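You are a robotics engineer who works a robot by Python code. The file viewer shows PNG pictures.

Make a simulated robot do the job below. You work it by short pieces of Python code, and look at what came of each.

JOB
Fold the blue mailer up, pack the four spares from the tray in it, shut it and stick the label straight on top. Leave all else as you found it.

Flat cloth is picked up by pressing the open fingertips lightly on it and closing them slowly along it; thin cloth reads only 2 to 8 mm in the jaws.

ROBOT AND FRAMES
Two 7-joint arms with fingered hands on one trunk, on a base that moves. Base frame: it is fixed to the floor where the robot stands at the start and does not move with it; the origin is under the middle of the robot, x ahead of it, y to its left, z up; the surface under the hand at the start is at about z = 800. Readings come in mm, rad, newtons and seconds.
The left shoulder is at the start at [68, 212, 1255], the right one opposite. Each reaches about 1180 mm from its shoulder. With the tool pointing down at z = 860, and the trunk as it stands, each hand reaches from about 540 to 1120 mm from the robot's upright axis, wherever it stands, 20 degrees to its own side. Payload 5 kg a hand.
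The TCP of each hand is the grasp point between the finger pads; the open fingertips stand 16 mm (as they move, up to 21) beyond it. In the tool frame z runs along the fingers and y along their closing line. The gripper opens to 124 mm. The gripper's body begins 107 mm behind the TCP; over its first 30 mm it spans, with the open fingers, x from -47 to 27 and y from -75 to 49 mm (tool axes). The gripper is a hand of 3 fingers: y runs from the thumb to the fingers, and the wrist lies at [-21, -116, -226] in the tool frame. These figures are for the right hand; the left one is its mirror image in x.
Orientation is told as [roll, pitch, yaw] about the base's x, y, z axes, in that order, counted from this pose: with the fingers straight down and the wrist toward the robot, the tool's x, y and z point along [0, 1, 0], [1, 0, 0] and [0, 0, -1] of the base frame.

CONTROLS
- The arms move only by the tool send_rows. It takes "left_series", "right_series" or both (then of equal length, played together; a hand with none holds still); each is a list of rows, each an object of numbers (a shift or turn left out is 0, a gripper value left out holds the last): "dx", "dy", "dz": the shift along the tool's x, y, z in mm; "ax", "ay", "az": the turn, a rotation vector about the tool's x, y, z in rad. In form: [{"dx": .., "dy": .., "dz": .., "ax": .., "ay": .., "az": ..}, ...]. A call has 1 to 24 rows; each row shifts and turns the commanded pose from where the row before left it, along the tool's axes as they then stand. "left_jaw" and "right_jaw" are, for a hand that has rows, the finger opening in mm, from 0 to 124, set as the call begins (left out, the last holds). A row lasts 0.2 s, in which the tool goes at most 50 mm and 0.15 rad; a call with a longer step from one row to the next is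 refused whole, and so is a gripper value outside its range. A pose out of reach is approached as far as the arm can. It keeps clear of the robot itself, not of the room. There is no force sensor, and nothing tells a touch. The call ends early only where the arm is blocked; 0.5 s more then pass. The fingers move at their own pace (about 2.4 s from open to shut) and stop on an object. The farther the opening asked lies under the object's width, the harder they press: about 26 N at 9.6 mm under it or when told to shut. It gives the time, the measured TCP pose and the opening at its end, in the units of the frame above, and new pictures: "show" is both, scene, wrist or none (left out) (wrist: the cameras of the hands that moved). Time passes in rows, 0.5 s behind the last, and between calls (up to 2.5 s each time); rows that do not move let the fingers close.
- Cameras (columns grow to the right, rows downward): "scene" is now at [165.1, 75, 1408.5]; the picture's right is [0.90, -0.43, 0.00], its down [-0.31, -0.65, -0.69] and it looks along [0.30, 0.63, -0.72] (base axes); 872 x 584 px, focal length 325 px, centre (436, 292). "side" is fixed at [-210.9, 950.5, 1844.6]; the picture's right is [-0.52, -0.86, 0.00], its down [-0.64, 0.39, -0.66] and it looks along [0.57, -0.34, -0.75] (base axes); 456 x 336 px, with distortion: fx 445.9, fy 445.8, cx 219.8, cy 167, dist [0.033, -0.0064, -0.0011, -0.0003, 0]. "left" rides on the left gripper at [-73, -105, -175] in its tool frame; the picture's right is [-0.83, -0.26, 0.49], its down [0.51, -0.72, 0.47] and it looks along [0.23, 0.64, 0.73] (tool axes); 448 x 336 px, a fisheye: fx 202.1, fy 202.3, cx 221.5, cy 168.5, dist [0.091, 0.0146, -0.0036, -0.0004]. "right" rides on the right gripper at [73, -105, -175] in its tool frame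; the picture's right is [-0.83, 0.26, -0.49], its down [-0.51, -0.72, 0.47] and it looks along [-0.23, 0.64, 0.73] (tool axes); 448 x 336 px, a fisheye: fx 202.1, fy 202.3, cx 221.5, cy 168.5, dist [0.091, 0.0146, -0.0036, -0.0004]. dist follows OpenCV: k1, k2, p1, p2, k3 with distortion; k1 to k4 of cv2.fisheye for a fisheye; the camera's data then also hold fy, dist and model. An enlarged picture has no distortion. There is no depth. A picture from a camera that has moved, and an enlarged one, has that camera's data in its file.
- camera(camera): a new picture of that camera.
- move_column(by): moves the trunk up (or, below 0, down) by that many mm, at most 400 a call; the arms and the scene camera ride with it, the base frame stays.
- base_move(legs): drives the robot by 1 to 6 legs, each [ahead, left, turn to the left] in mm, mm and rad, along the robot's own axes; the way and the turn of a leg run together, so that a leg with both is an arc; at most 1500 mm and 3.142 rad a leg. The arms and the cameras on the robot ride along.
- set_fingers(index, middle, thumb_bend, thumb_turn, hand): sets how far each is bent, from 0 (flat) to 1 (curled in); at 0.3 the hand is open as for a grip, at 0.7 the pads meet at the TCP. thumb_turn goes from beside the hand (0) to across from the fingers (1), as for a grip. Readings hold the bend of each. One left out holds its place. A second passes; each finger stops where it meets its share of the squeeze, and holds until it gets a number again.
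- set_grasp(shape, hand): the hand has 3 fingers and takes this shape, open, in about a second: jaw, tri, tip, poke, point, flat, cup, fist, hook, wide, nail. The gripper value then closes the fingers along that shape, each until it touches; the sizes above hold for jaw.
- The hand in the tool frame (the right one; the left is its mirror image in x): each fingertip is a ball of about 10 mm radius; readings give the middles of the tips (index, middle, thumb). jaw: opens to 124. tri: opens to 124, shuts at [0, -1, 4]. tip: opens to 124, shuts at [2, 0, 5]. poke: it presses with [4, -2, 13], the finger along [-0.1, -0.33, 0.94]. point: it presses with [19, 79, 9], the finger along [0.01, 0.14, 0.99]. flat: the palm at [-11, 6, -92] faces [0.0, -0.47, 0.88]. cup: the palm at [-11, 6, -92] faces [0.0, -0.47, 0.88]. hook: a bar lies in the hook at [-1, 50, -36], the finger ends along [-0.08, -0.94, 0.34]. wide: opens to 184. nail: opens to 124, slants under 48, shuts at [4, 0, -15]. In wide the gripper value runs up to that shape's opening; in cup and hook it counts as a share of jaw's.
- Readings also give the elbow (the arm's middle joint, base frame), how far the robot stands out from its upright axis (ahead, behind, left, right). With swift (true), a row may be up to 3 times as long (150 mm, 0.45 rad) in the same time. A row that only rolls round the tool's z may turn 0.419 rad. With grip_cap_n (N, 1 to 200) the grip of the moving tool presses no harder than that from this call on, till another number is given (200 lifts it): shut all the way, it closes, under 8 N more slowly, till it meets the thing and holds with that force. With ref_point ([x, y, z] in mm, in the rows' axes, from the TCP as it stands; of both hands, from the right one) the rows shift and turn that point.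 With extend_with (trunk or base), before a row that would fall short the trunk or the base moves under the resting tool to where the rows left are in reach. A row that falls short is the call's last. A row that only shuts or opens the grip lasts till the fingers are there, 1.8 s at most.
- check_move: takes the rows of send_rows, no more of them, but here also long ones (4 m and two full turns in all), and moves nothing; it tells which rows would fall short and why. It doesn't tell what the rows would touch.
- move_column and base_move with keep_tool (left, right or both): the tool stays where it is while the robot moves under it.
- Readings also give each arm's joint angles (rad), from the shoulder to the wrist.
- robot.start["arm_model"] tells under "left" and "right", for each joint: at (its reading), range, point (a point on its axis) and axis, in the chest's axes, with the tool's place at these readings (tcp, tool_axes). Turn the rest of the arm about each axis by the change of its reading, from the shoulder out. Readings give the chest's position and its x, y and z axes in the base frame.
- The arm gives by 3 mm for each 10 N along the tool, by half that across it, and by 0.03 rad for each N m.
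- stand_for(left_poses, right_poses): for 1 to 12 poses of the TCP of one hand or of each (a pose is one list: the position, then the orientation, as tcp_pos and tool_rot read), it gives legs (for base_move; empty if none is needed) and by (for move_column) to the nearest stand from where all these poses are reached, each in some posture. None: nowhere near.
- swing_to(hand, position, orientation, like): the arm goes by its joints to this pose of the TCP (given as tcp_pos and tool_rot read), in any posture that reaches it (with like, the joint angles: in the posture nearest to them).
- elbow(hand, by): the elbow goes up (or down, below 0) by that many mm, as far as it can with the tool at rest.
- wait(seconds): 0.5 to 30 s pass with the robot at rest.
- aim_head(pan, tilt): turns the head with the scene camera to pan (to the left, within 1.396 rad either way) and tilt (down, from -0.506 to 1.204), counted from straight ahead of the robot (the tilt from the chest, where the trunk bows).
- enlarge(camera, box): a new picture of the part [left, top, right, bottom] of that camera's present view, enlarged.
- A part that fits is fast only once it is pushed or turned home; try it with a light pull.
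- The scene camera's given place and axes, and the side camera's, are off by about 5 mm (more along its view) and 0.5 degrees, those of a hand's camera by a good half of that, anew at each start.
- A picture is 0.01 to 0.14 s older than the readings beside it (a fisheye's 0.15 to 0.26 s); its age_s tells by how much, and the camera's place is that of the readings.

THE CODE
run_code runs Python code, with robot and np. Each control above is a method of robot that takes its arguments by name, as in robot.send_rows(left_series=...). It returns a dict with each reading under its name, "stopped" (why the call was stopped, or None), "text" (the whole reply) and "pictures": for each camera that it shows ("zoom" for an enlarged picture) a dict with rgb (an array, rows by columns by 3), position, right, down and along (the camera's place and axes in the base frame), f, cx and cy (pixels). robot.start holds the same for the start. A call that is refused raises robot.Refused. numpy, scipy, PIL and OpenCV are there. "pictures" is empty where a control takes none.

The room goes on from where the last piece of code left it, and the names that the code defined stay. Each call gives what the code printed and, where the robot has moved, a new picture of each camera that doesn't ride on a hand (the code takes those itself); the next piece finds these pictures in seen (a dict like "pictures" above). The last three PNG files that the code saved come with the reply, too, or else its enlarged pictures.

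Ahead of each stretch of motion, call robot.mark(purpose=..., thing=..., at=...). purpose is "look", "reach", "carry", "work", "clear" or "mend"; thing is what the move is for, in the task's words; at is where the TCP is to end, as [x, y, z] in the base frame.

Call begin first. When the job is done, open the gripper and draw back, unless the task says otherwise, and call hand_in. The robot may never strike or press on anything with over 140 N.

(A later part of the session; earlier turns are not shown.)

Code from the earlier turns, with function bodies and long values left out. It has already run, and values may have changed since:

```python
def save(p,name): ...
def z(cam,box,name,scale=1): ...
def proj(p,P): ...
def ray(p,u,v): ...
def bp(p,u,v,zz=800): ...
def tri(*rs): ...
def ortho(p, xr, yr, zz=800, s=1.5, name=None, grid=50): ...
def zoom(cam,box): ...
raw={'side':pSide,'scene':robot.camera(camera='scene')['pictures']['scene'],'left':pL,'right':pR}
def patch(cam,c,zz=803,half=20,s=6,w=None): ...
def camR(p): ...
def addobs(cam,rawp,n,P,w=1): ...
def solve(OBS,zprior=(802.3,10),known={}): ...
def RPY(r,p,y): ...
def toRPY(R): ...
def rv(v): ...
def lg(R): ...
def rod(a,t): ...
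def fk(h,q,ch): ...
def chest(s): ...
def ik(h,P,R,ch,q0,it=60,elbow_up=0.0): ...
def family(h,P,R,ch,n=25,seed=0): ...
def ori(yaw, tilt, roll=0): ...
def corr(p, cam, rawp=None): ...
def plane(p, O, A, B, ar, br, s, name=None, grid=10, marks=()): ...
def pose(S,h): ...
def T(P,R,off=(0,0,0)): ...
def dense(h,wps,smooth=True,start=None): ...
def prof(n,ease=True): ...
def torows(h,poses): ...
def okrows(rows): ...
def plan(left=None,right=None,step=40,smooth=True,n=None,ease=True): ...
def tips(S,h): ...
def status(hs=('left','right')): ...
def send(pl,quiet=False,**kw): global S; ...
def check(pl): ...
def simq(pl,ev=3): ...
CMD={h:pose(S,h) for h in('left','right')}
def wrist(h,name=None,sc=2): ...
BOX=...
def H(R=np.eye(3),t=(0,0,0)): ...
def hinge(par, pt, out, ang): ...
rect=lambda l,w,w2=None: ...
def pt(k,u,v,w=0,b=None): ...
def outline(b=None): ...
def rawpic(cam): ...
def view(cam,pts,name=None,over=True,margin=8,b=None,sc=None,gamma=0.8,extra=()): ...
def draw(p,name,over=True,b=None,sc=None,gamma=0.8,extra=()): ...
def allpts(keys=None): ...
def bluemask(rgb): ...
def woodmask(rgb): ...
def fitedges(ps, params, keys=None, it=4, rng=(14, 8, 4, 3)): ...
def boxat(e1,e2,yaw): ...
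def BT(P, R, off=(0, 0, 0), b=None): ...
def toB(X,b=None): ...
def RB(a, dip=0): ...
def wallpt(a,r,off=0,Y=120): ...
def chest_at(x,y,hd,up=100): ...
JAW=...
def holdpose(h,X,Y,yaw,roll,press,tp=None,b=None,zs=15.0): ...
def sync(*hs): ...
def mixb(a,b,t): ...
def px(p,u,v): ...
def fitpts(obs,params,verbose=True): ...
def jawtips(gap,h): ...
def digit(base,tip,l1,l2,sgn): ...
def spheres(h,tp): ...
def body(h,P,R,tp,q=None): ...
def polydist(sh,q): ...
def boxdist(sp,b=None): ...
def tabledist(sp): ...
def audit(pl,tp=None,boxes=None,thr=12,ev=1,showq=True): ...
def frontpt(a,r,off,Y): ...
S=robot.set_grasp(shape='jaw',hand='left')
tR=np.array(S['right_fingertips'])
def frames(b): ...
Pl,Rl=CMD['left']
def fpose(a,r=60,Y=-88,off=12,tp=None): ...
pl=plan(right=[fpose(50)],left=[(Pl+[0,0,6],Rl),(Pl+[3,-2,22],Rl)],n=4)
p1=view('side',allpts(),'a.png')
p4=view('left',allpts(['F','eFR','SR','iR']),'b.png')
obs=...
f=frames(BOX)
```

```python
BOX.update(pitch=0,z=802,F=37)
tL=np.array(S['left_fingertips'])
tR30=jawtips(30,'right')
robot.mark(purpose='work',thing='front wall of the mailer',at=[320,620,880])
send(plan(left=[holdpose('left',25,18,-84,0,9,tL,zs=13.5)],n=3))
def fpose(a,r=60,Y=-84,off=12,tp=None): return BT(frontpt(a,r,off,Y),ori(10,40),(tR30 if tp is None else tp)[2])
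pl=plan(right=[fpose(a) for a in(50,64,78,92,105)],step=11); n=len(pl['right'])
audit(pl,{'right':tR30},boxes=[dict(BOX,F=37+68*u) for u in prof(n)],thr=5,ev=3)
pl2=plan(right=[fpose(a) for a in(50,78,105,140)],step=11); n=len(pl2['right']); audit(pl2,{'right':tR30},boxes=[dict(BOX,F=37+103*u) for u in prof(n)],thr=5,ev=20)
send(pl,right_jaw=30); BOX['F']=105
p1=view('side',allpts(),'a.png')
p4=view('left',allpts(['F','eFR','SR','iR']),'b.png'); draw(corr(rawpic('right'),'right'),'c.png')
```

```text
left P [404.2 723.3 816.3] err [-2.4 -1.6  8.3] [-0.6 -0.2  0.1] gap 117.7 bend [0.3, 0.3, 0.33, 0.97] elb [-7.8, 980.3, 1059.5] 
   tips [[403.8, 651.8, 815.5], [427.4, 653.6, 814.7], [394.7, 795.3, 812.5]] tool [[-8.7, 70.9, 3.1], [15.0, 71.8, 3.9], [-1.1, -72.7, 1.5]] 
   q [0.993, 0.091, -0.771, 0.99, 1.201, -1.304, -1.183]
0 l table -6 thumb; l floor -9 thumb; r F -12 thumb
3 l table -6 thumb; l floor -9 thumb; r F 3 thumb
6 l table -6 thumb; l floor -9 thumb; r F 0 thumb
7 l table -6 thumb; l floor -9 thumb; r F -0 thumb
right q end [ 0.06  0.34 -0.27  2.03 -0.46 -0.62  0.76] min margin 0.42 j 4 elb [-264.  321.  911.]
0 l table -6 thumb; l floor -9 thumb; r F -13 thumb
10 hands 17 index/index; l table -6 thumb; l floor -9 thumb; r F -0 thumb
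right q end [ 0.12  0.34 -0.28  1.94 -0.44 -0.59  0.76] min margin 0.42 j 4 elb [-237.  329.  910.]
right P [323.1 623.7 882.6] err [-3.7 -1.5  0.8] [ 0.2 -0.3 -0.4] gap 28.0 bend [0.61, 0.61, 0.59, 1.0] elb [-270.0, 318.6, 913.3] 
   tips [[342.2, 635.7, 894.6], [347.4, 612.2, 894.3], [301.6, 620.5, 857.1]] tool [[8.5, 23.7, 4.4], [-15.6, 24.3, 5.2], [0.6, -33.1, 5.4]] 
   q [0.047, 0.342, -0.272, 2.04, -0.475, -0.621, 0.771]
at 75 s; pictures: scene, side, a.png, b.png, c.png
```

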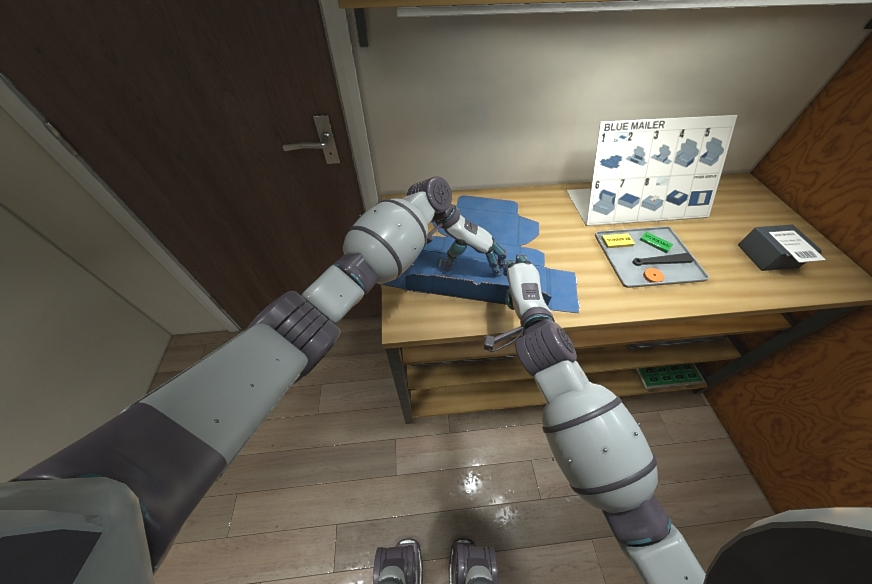

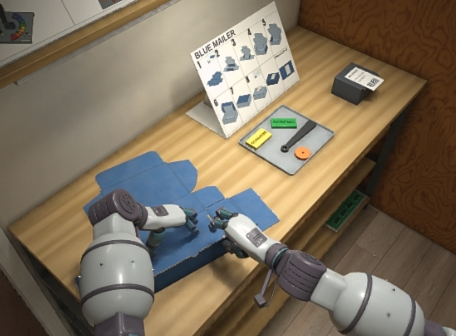

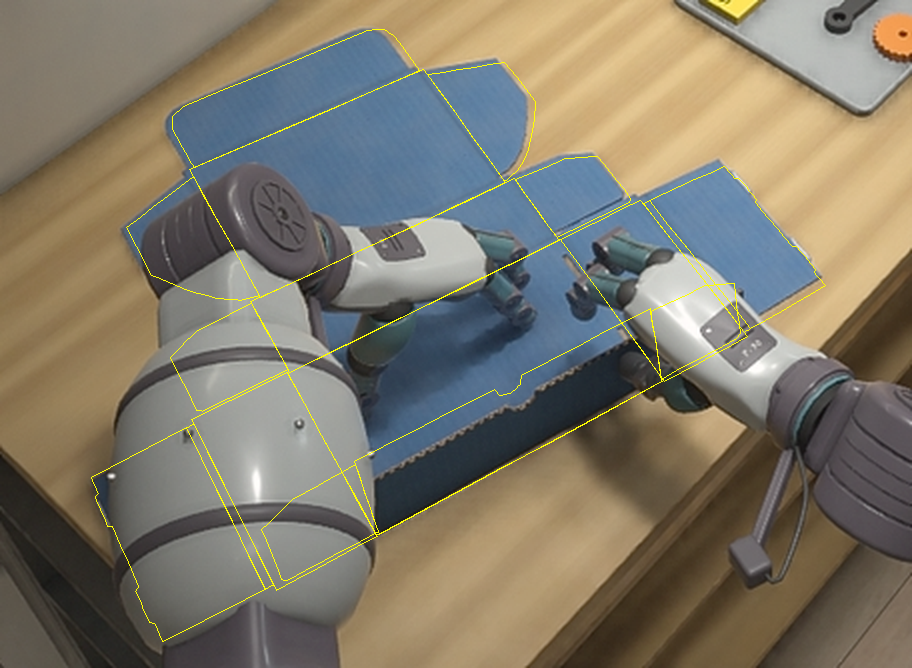

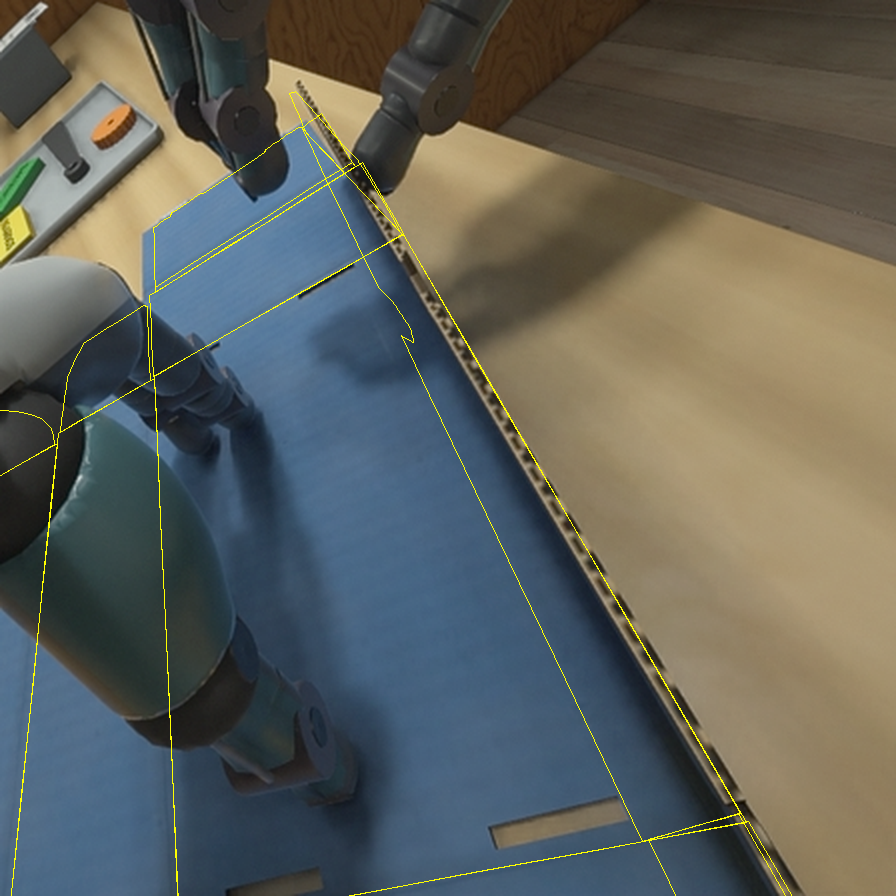

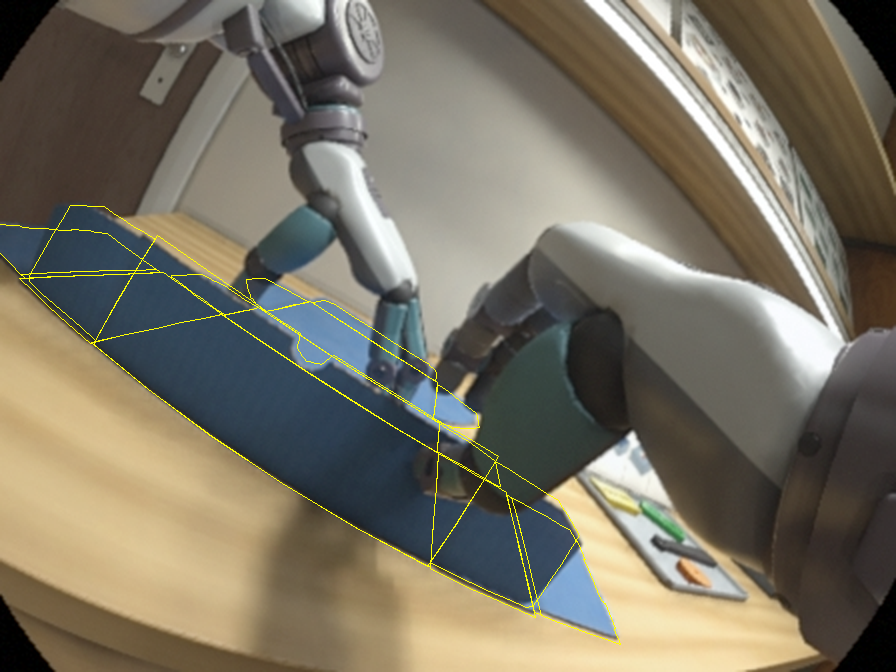

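```python
BOX.update(x=383.0,y=707,yaw=0.8,F=92)
tR=np.array(S['right_fingertips']); tRd=tR.copy(); tRd[2]=[0.3,-31,5]
def fpose2(a,r=60,Y=-84,yaw=10,tilt=40,off=12): return BT(frontpt(a,r,off,Y),ori(yaw,tilt),tRd[2])
wp=[fpose2(105,60,-86,5,38),fpose2(118,60,-88,0,36),fpose2(130,60,-90,-4,34),fpose2(142,60,-92,-8,32)]
pl=plan(right=wp,step=11); n=len(pl['right'])
audit(pl,{'right':tRd},boxes=[dict(BOX,F=92+50*u) for u in prof(n)],thr=5,ev=2)
robot.mark(purpose='work',thing='front wall of the mailer',at=wp[-1][0].round().tolist())
send(pl); BOX['F']=140; status(('left',))
p1=view('side',allpts(),'a.png')
p4=view('left',allpts(['F','eFR','SR','iR']),'b.png'); p2=view('scene',allpts(),'c.png')
```

```text
0 l table -7 thumb; l floor -10 thumb; r F -7 thumb
2 l table -7 thumb; l floor -10 thumb; r F 0 thumb
4 hands 36 index/index; l table -7 thumb; l floor -10 thumb; r F 1 thumb
6 hands 32 index/index; l table -7 thumb; l floor -10 thumb; r F 0 thumb
8 hands 30 index/index; l table -7 thumb; l floor -10 thumb; r F -0 thumb
9 hands 30 index/index; l table -7 thumb; l floor -10 thumb; r F -0 thumb
right q end [ 0.18  0.15 -0.23  1.94 -0.59 -0.92  0.77] min margin 0.47 j 4 elb [-229.  418.  892.]
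right P [368.  609.2 870.7] err [-2.6 -2.   1.6] [ 0.3 -0.5 -0.1] gap 28.5 bend [0.6, 0.61, 0.61, 1.0] elb [-217.4, 386.0, 896.3] 
   tips [[392.3, 615.9, 879.8], [389.9, 591.1, 880.3], [350.3, 610.1, 854.9]] tool [[9.8, 24.5, 4.9], [-15.1, 25.5, 4.7], [-1.5, -23.4, 3.8]] 
   q [0.19, 0.227, -0.293, 1.946, -0.602, -0.96, 0.857]
left P [406.7 724.3 816.9] err [ 0.1 -0.6  8.9] [-0.5 -0.5  0.2] gap 113.8 bend [0.3, 0.3, 0.38, 0.97] elb [-8.7, 982.9, 1054.3] 
   tips [[406.4, 652.8, 815.9], [431.5, 655.4, 814.3], [398.0, 793.8, 812.5]] tool [[-8.7, 70.9, 3.1], [16.6, 71.2, 4.9], [-0.6, -70.1, 2.2]] 
   q [0.997, 0.091, -0.77, 0.99, 1.199, -1.304, -1.183]
at 83 s; pictures: scene, side, a.png, b.png, c.png
```

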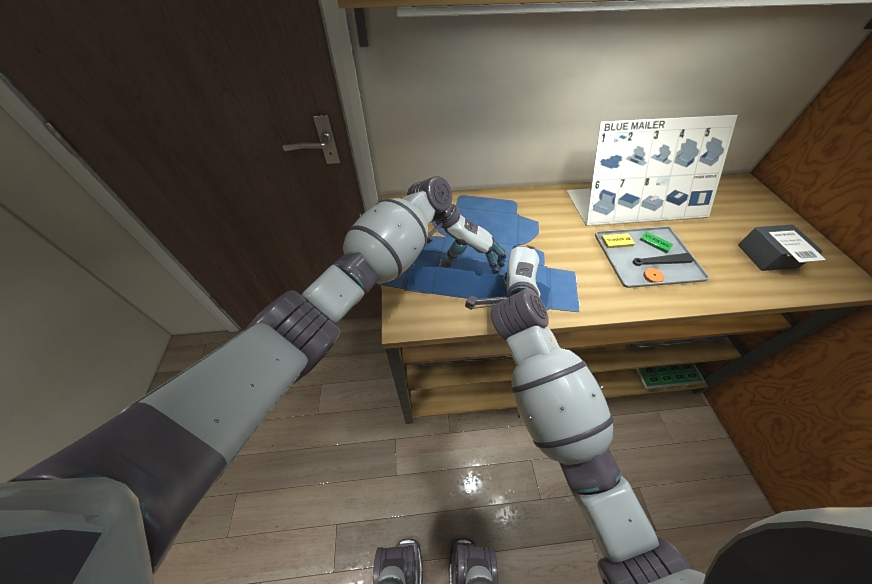

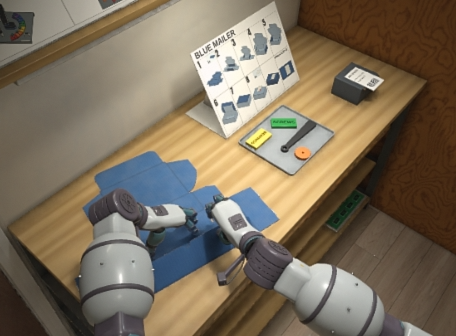

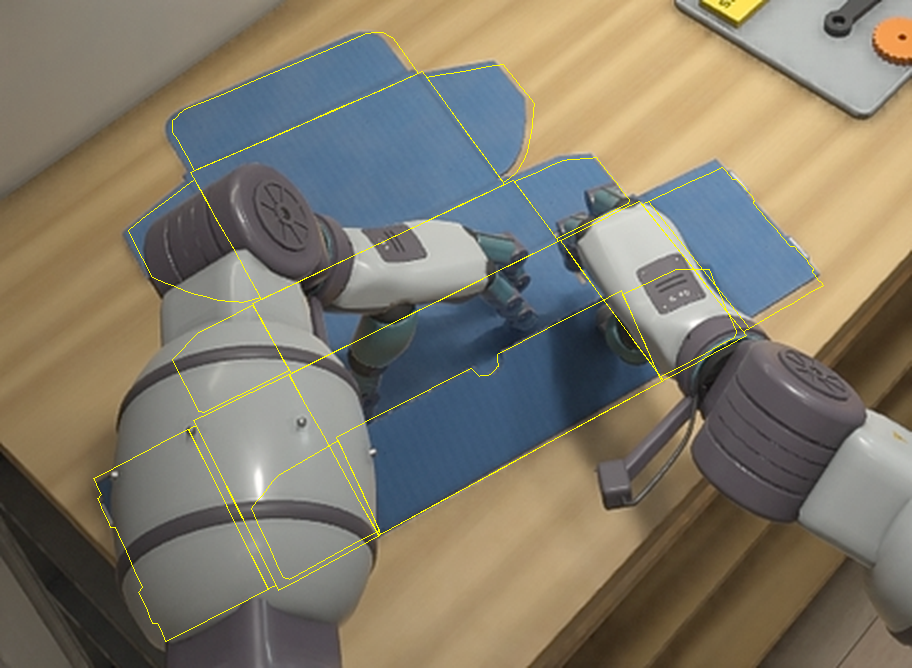

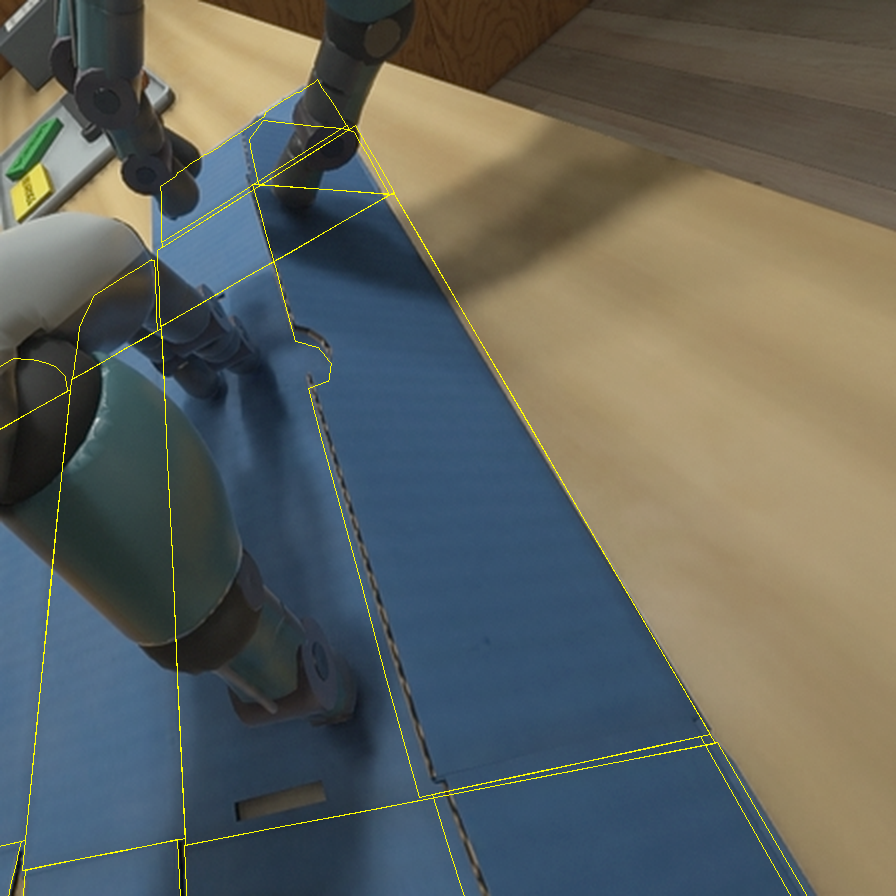

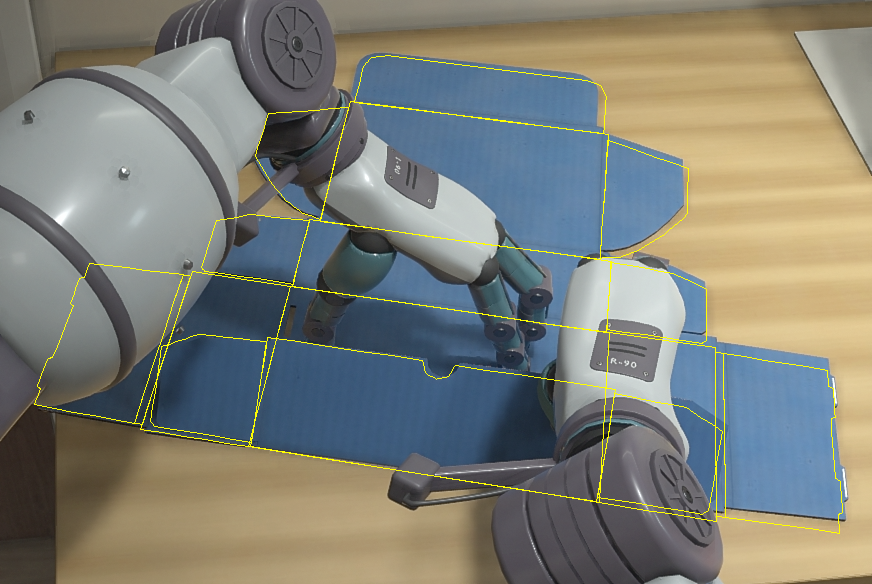

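```python
BOX.update(x=384.0,y=707.5,yaw=1.5,F=135)
t60=jawtips(60,'right')
wp=[BT(frontpt(a,62,13,Y),ori(yw,tl),t60[2]*k+tRd[2]*(1-k)) for a,Y,yw,tl,k in((120,-88,-3,32,.3),(97,-80,0,28,.6),(72,-70,0,24,1))]
pl=plan(right=wp,step=16)
robot.mark(purpose='clear',thing='front wall of the mailer',at=wp[-1][0].round().tolist())
send(pl,right_jaw=60); BOX['F']=85
p1=view('side',allpts(),'a.png')
p4=view('left',allpts(['F','eFR','SR','iR']),'b.png'); p2=view('scene',allpts(),'c.png')
```

```text
right P [312.7 634.6 877.3] err [-0.4 -1.   1.1] [-0.1 -0.4 -0.1] gap 61.2 bend [0.51, 0.51, 0.5, 1.0] elb [-219.0, 345.0, 906.4] 
   tips [[350.6, 644.4, 888.8], [351.1, 619.6, 889.3], [275.8, 633.3, 856.9]] tool [[8.9, 39.5, 5.3], [-15.9, 39.6, 4.8], [-0.4, -42.0, 3.3]] 
   q [0.169, 0.316, -0.351, 2.075, -0.354, -1.082, 0.717]
at 90 s; pictures: scene, side, a.png, b.png, c.png
```

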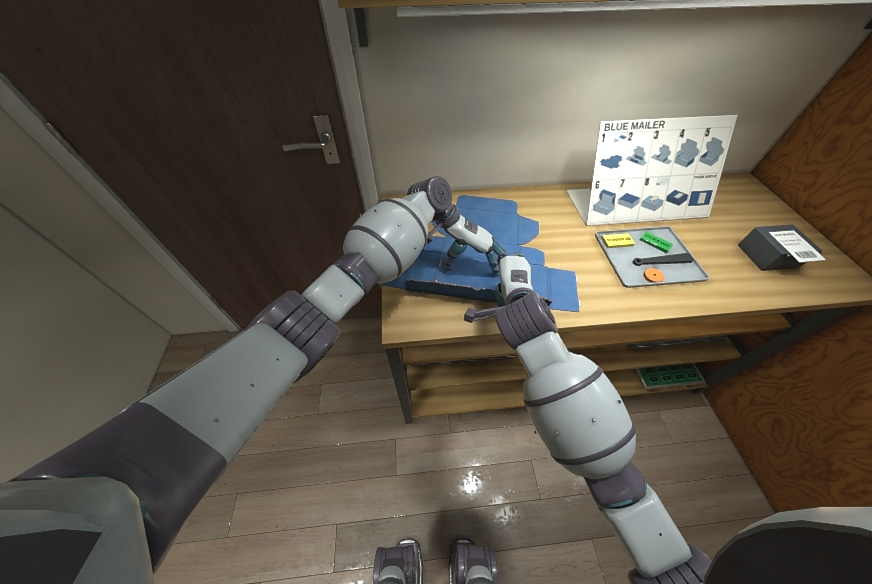

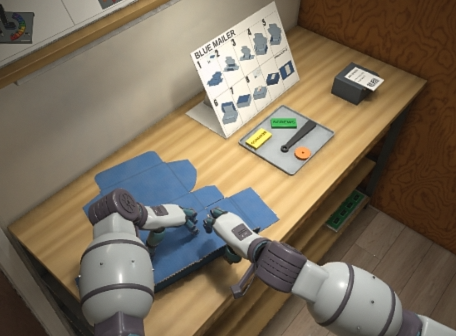

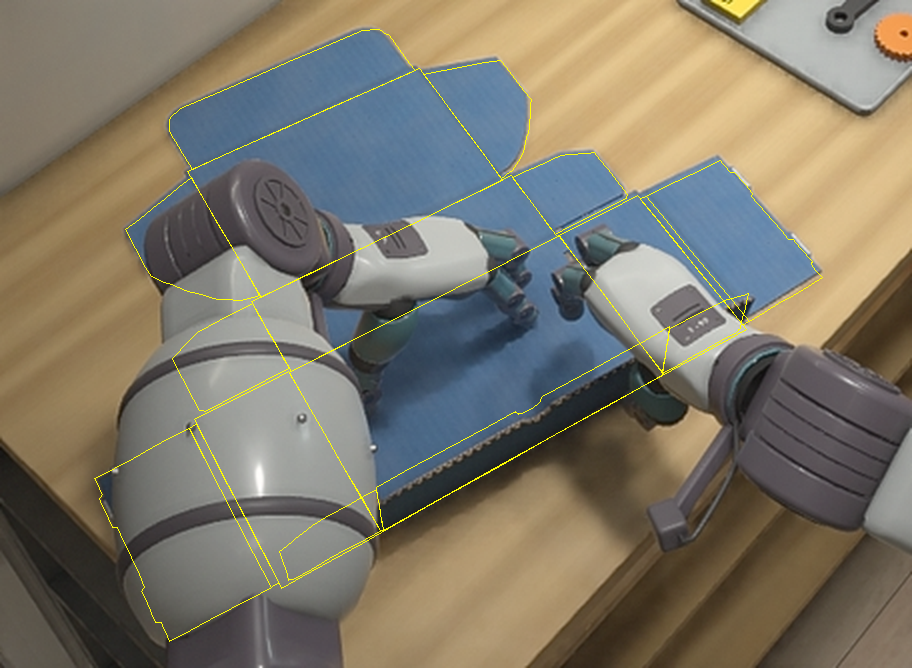

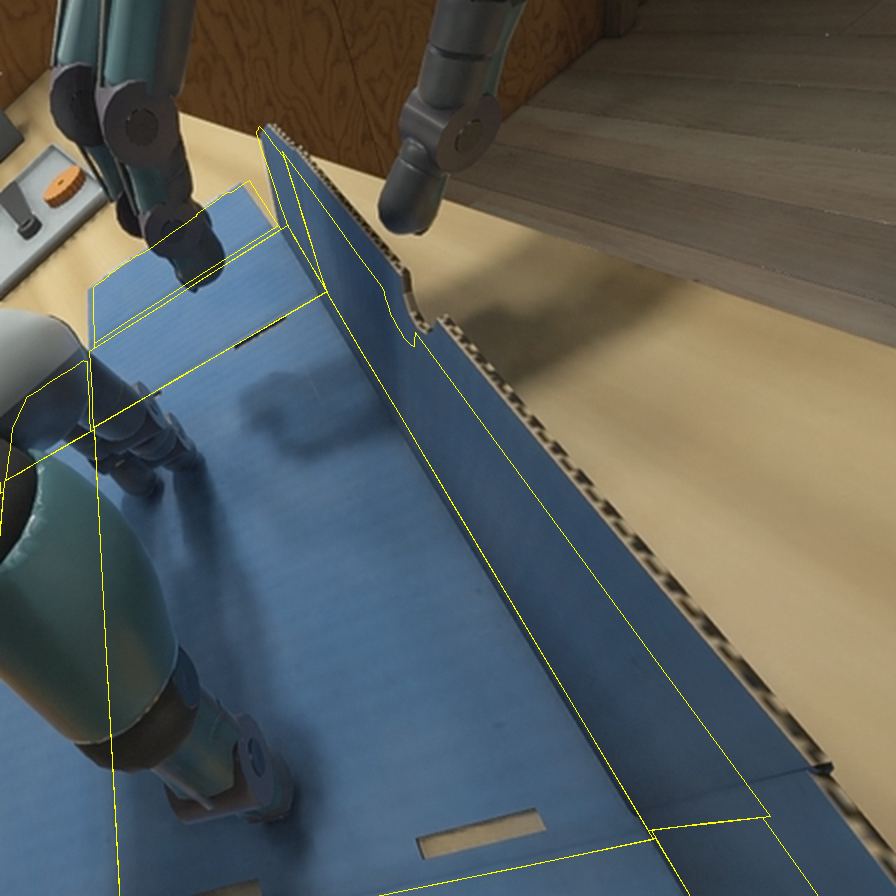

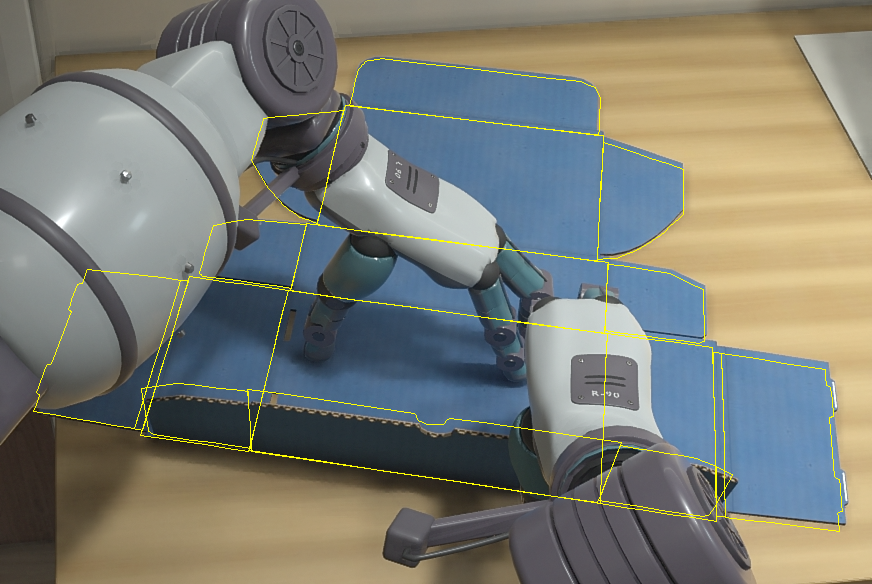

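```python
obs=[(p1,(497,58),'dR',(66,120)),(p1,(717,157),'iR',(73.5,71)),(p1,(819,273),'iR',(73.5,-71)),(p1,(419,68),'lid',(150,-110)),(p1,(125,230),'dL',(66,-120)),
(p4,(828,768),'F',(76,-118.3)),(p4,(443,319),'F',(76,-11)),(p4,(405,271),'F',(76,11)),(p4,(541,819),'floor',(-57,114.7,1)),(p4,(421,848),'floor',(-26,114.7,1)),(p2,(421,424),'F',(76,-11)),(p2,(452,430),'F',(76,11))]
fitpts(obs,['x','y','yaw','F'])
f=frames(BOX); print(np.linalg.inv(f['F'])@[*tips(S,'right')[2],1])
p4=view('left',[pt('F',0,-118),pt('F',76,-118),pt('eFL',72,5),pt('eFL',72,60),pt('SL',40,0)],'a.png',over=False)
p3=view('right',[pt('F',0,-118),pt('F',76,-118),pt('eFL',72,5),pt('eFL',72,60),pt('F',0,60)],'b.png',over=False)
```

```text
{'x': 386.06, 'y': 705.44, 'yaw': 2.07, 'F': 77.54} res [0.4 1.1 2.  2.3 0.1 0.5 1.4 0.2 0.3 0.4 2.2 0.4]
[ 61.36  68.14 -23.06   1.  ]
at 94 s; pictures: a.png, b.png
```

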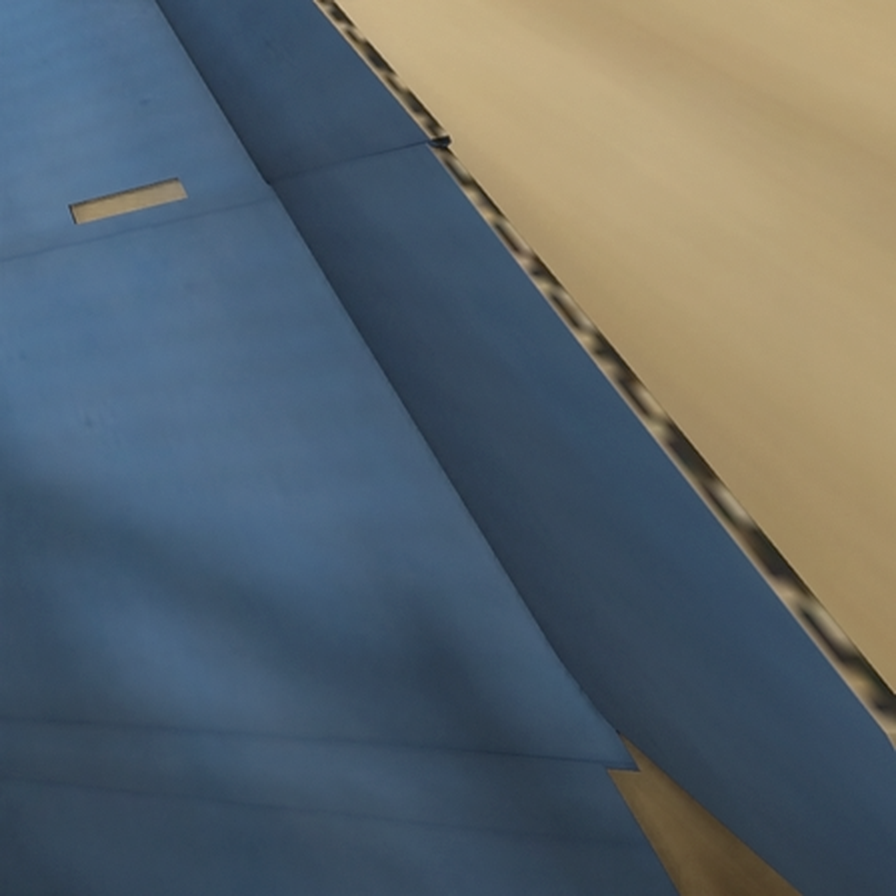

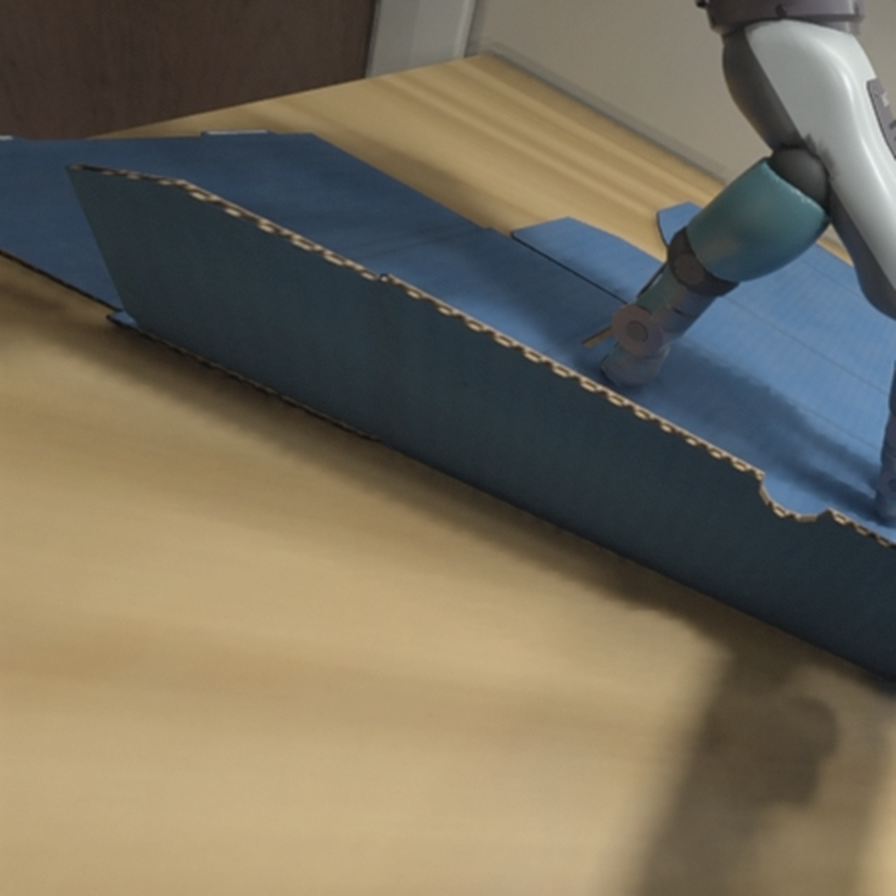

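```python
t30=np.array([[9,24.5,4.9],[-15.5,25,4.8],[-0.5,-26,3.8]])
def fp(a,Y,yaw,tilt,tp,r=60,off=12): return BT(frontpt(a,r,off,Y),ori(yaw,tilt),tp)
wp=[fp(90,-80,0,33,[0,-33,3.5]),fp(110,-86,-2,35,[0,-30,4]),fp(130,-90,-5,33,[0,-28,4]),fp(143,-92,-8,31,[0,-27,4]),fp(156,-92,-10,30,[0,-26,4])]
pl=plan(right=wp,step=15); n=len(pl['right'])
audit(pl,{'right':t30},boxes=[dict(BOX,F=72+84*u) for u in prof(n)],thr=5,ev=3)
robot.mark(purpose='work',thing='front wall of the mailer',at=wp[-1][0].round().tolist())
send(pl,right_jaw=30); BOX['F']=152
p4=view('left',allpts(['F','eFR','SR','iR']),'a.png'); p2=view('scene',allpts(),'b.png')
```

```text
0 l table -7 thumb; l floor -10 thumb; r F -7 thumb
3 l table -7 thumb; l floor -10 thumb
6 hands 28 index/index; l table -7 thumb; l floor -10 thumb; r F 3 thumb
8 hands 24 index/index; l table -7 thumb; l floor -10 thumb; r F 0 thumb
right q end [ 0.23  0.22 -0.29  1.89 -0.57 -0.97  0.84] min margin 0.44 j 4 elb [-202.  394.  897.]
right P [373.8 610.5 865. ] err [-8.9  0.8 11.2] [ 0.6  0.5 -0.2] gap 27.8 bend [0.6, 0.6, 0.61, 1.0] elb [-202.6, 397.1, 897.0] 
   tips [[398.2, 615.8, 872.1], [394.7, 591.5, 872.2], [354.0, 612.0, 849.5]] tool [[8.8, 23.8, 5.4], [-15.8, 24.0, 5.1], [-1.5, -24.9, 3.8]] 
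   q [0.222, 0.213, -0.284, 1.916, -0.548, -1.0, 0.826]
at 99 s; pictures: scene, side, a.png, b.png
```

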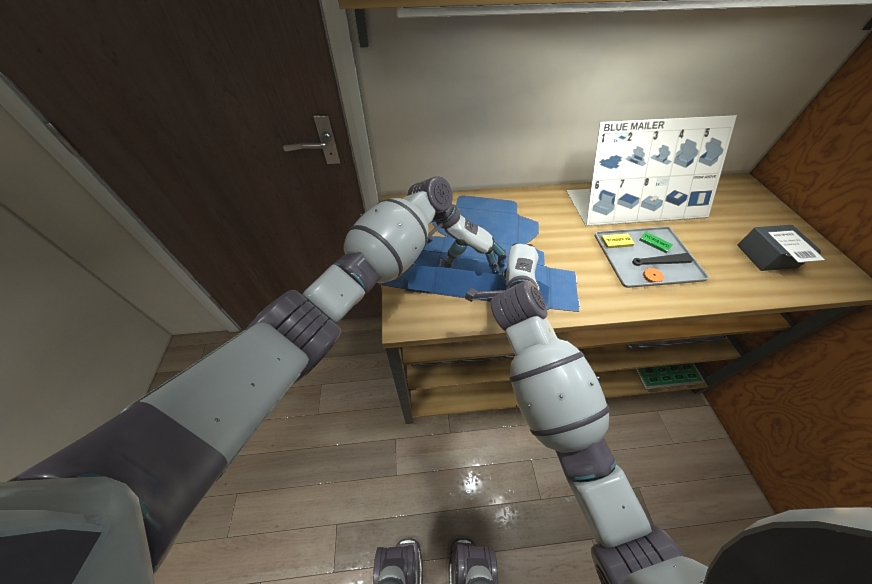

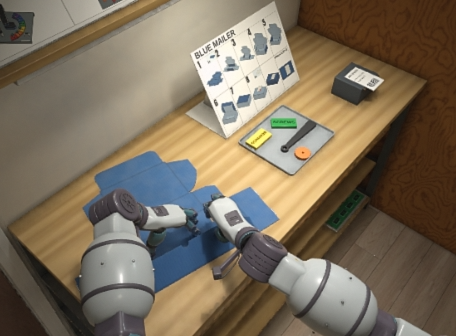

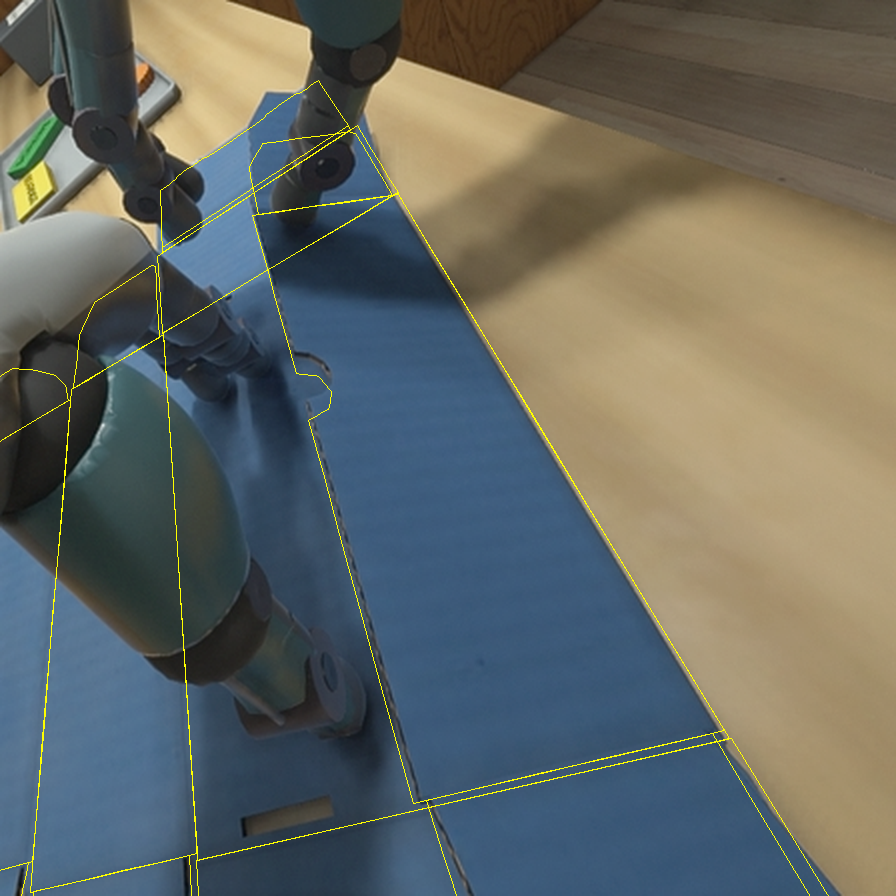

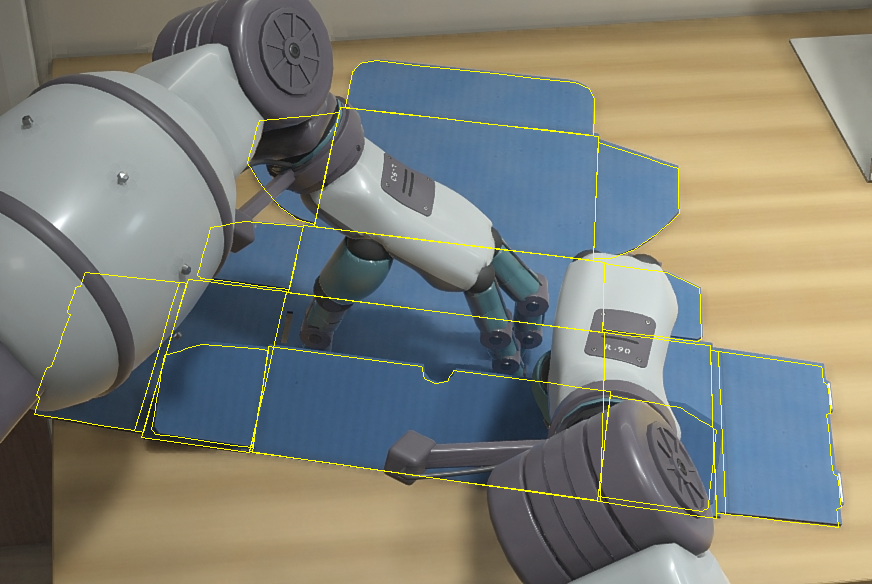

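```python
wp=[BT(frontpt(a,62,13,Y),ori(yw,tl),t60[2]*k+t30[2]*(1-k)) for a,Y,yw,tl,k in((130,-90,-6,30,.2),(103,-80,-2,27,.6),(80,-70,0,22,1))]
pl=plan(right=wp,step=16)
robot.mark(purpose='clear',thing='front wall of the mailer',at=wp[-1][0].round().tolist())
send(pl,right_jaw=60); BOX['F']=82; status(('left',))
p1=view('side',allpts(),'a.png')
p4=view('left',allpts(['F','eFR','SR','iR']),'b.png'); p2=view('scene',allpts(),'c.png')
```

```text
right P [322.1 632.  880.4] err [-2.4 -1.2  1.6] [ 0.1 -0.7 -0.3] gap 60.4 bend [0.51, 0.51, 0.5, 1.0] elb [-204.3, 346.8, 906.8] 
   tips [[360.9, 642.1, 892.0], [360.5, 617.5, 890.5], [285.8, 630.8, 862.7]] tool [[8.9, 40.5, 4.4], [-15.7, 38.9, 5.3], [-0.1, -40.4, 2.3]] 
   q [0.202, 0.319, -0.337, 2.065, -0.293, -1.108, 0.681]
left P [407.8 725.1 816.1] err [1.2 0.2 8.1] [-0.1 -0.2 -0.3] gap 112.4 bend [0.3, 0.3, 0.38, 0.97] elb [-10.8, 983.1, 1058.2] 
   tips [[406.9, 653.6, 814.7], [430.9, 655.5, 813.5], [399.7, 793.8, 813.4]] tool [[-8.7, 70.9, 3.1], [15.4, 71.6, 4.4], [-0.6, -69.2, 1.0]] 
   q [1.0, 0.089, -0.773, 0.986, 1.201, -1.309, -1.189]
at 106 s; pictures: scene, side, a.png, b.png, c.png
```

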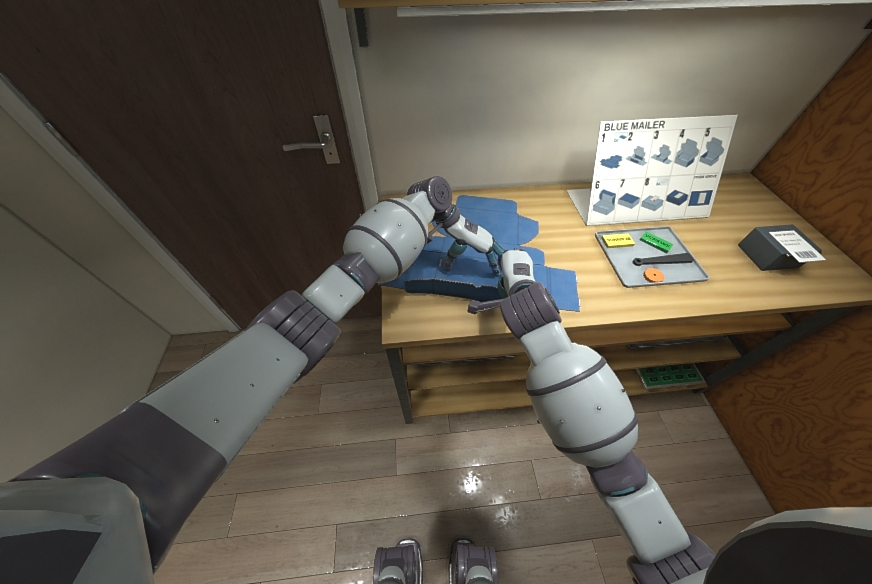

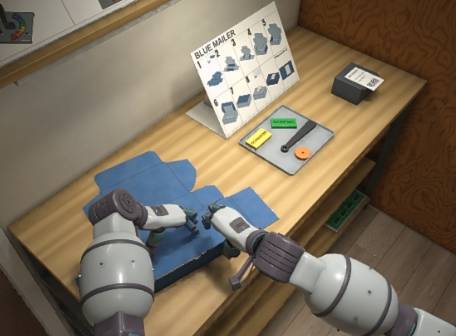

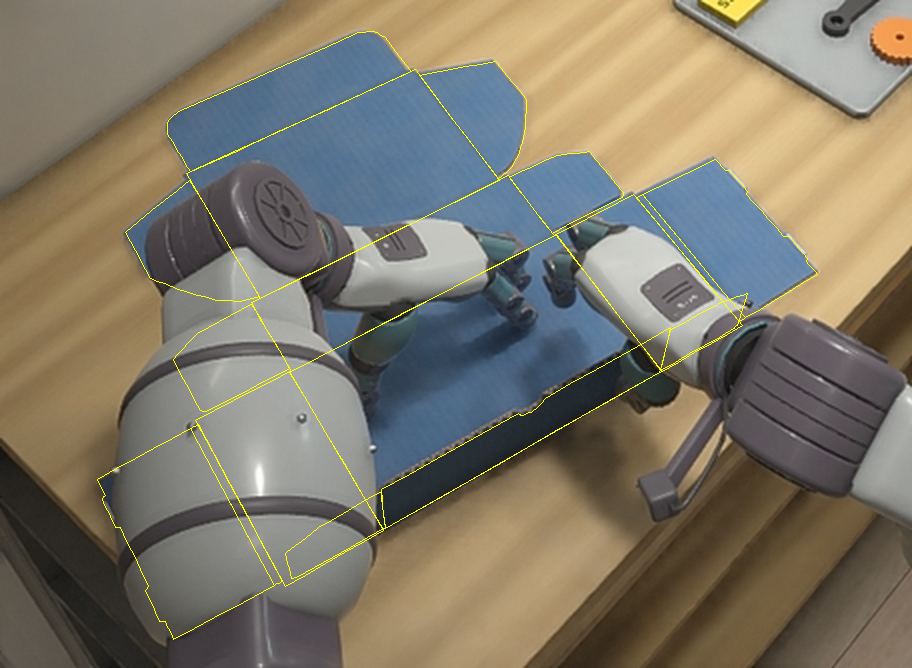

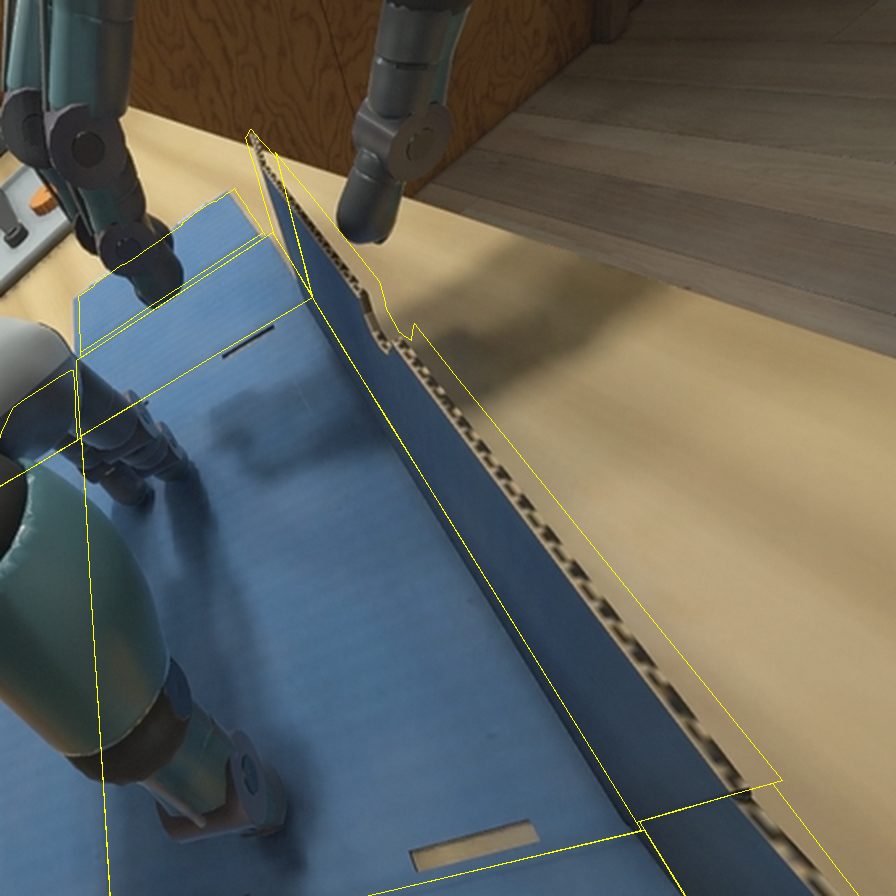

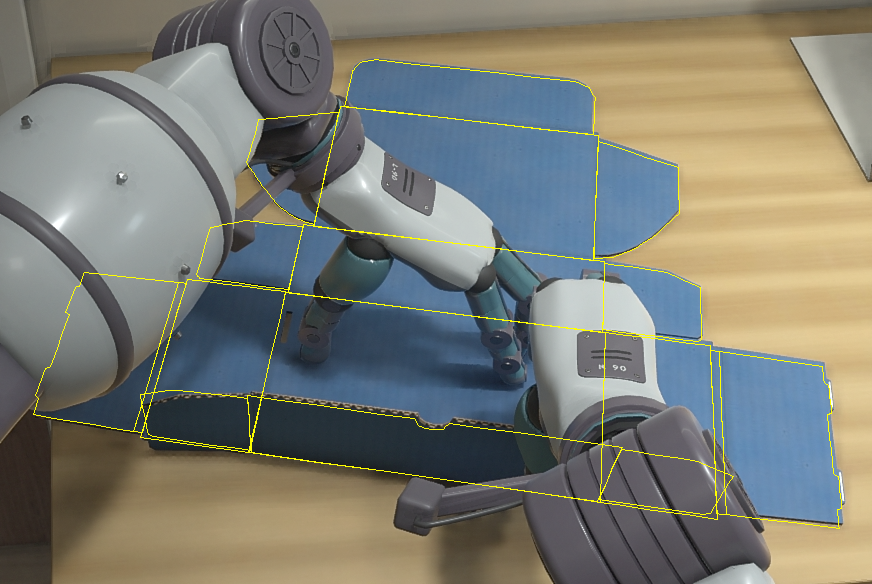

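```python
obs=[(p1,(494,61),'dR',(66,120)),(p1,(714,158),'iR',(73.5,71)),(p1,(816,272),'iR',(73.5,-71)),(p1,(124,233),'dL',(66,-120)),
(p4,(746,796),'F',(76,-118.3)),(p4,(399,340),'F',(76,-11)),(p4,(364,293),'F',(76,11)),(p4,(534,830),'floor',(-57,114.7,1)),(p4,(416,860),'floor',(-26,114.7,1)),(p2,(416,414),'F',(76,-11)),(p2,(447,419),'F',(76,11))]
fitpts(obs,['x','y','yaw','F']); BOX.update(eFL=-8,eFR=-10)
A=boxat(110,-94,17.8)
t50L=jawtips(50,'left')
def RBp(a,dip=12,pit=0): return rv([np.radians(pit),0,0])@RB(a,dip)
def bpose(a,b,r=58,Y=110,off=11.5,tp=t50L):
    roll=min(a-8,92) if a<100 else 92; pit=8*np.clip((a-60)/60,0,1)
    return BT(wallpt(a,r,off,Y),RBp(roll,12,pit),tp[1],b)
print(RBp(90,12,8))
holdR=lambda b,press,X=-15,Y=50:BT([X,Y,13-press],ori(8,12),[-3.4,71.5,4.4],b)
ch=chest(S)
for a in(0,20,45,70,90,110,125,140):
    b=dict(A,B=a); P,R=bpose(a,b); sl=body('left',P,R,t50L); sr=body('right',*holdR(b,0),JAW['right'])
    D=(np.linalg.norm(sl[:,None,:3]-sr[None,:,:3],axis=2)-sl[:,None,3]-sr[None,:,3]).min()
    print(a,'hands %.0f'%D,'Ltable %.0f %s'%tabledist(sl),['L %s %.0f %s'%(k,d,l) for k,(d,l) in boxdist(sl,b).items() if d<10],['R %s %.0f %s'%(k,d,l) for k,(d,l) in boxdist(sr,b).items() if d<10 and k!='floor'])
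```

```text
{'x': 387.51, 'y': 706.14, 'yaw': 2.13, 'F': 84.24} res [0.4 0.9 1.1 1.  0.4 1.7 0.9 0.4 0.2 1.2 1.8]
[[-0.    0.98 -0.21]
 [ 0.14 -0.21 -0.97]
 [-0.99 -0.03 -0.14]]
0 hands 141 Ltable 6 middle ['L B 0 middle', 'L eBL 3 middle', 'L lid 4 index', 'L dL 4 index'] ['R F 9 palm']
20 hands 140 Ltable 9 middle ['L B 0 middle', 'L eBL 3 middle', 'L lid 4 index', 'L dL 4 index'] ['R F 9 palm']
45 hands 133 Ltable 28 middle ['L B 0 middle', 'L eBL 3 middle', 'L lid 4 index', 'L dL 4 index'] ['R F 9 palm']
70 hands 99 Ltable 44 middle ['L B 0 middle', 'L eBL 3 middle', 'L lid 4 index', 'L dL 4 index'] ['R F 9 palm']
90 hands 71 Ltable 52 middle ['L B 0 middle', 'L eBL 3 middle', 'L lid 4 index', 'L dL 4 index'] ['R F 9 palm']
110 hands 54 Ltable 52 middle ['L B 0 middle', 'L eBL 3 middle', 'L lid 8 index', 'L dL 8 index'] ['R F 9 palm']
125 hands 47 Ltable 48 middle ['L B 0 middle', 'L eBL 3 middle', 'L lid 9 middle'] ['R F 9 palm']
140 hands 42 Ltable 40 middle ['L B 0 middle', 'L eBL 3 middle', 'L lid 9 middle', 'L dL 2 thumb'] ['R F 9 palm', 'R lid -3 palm', 'R tuck 10 palm']
at 106 s; pictures: none, as the robot has not moved
```

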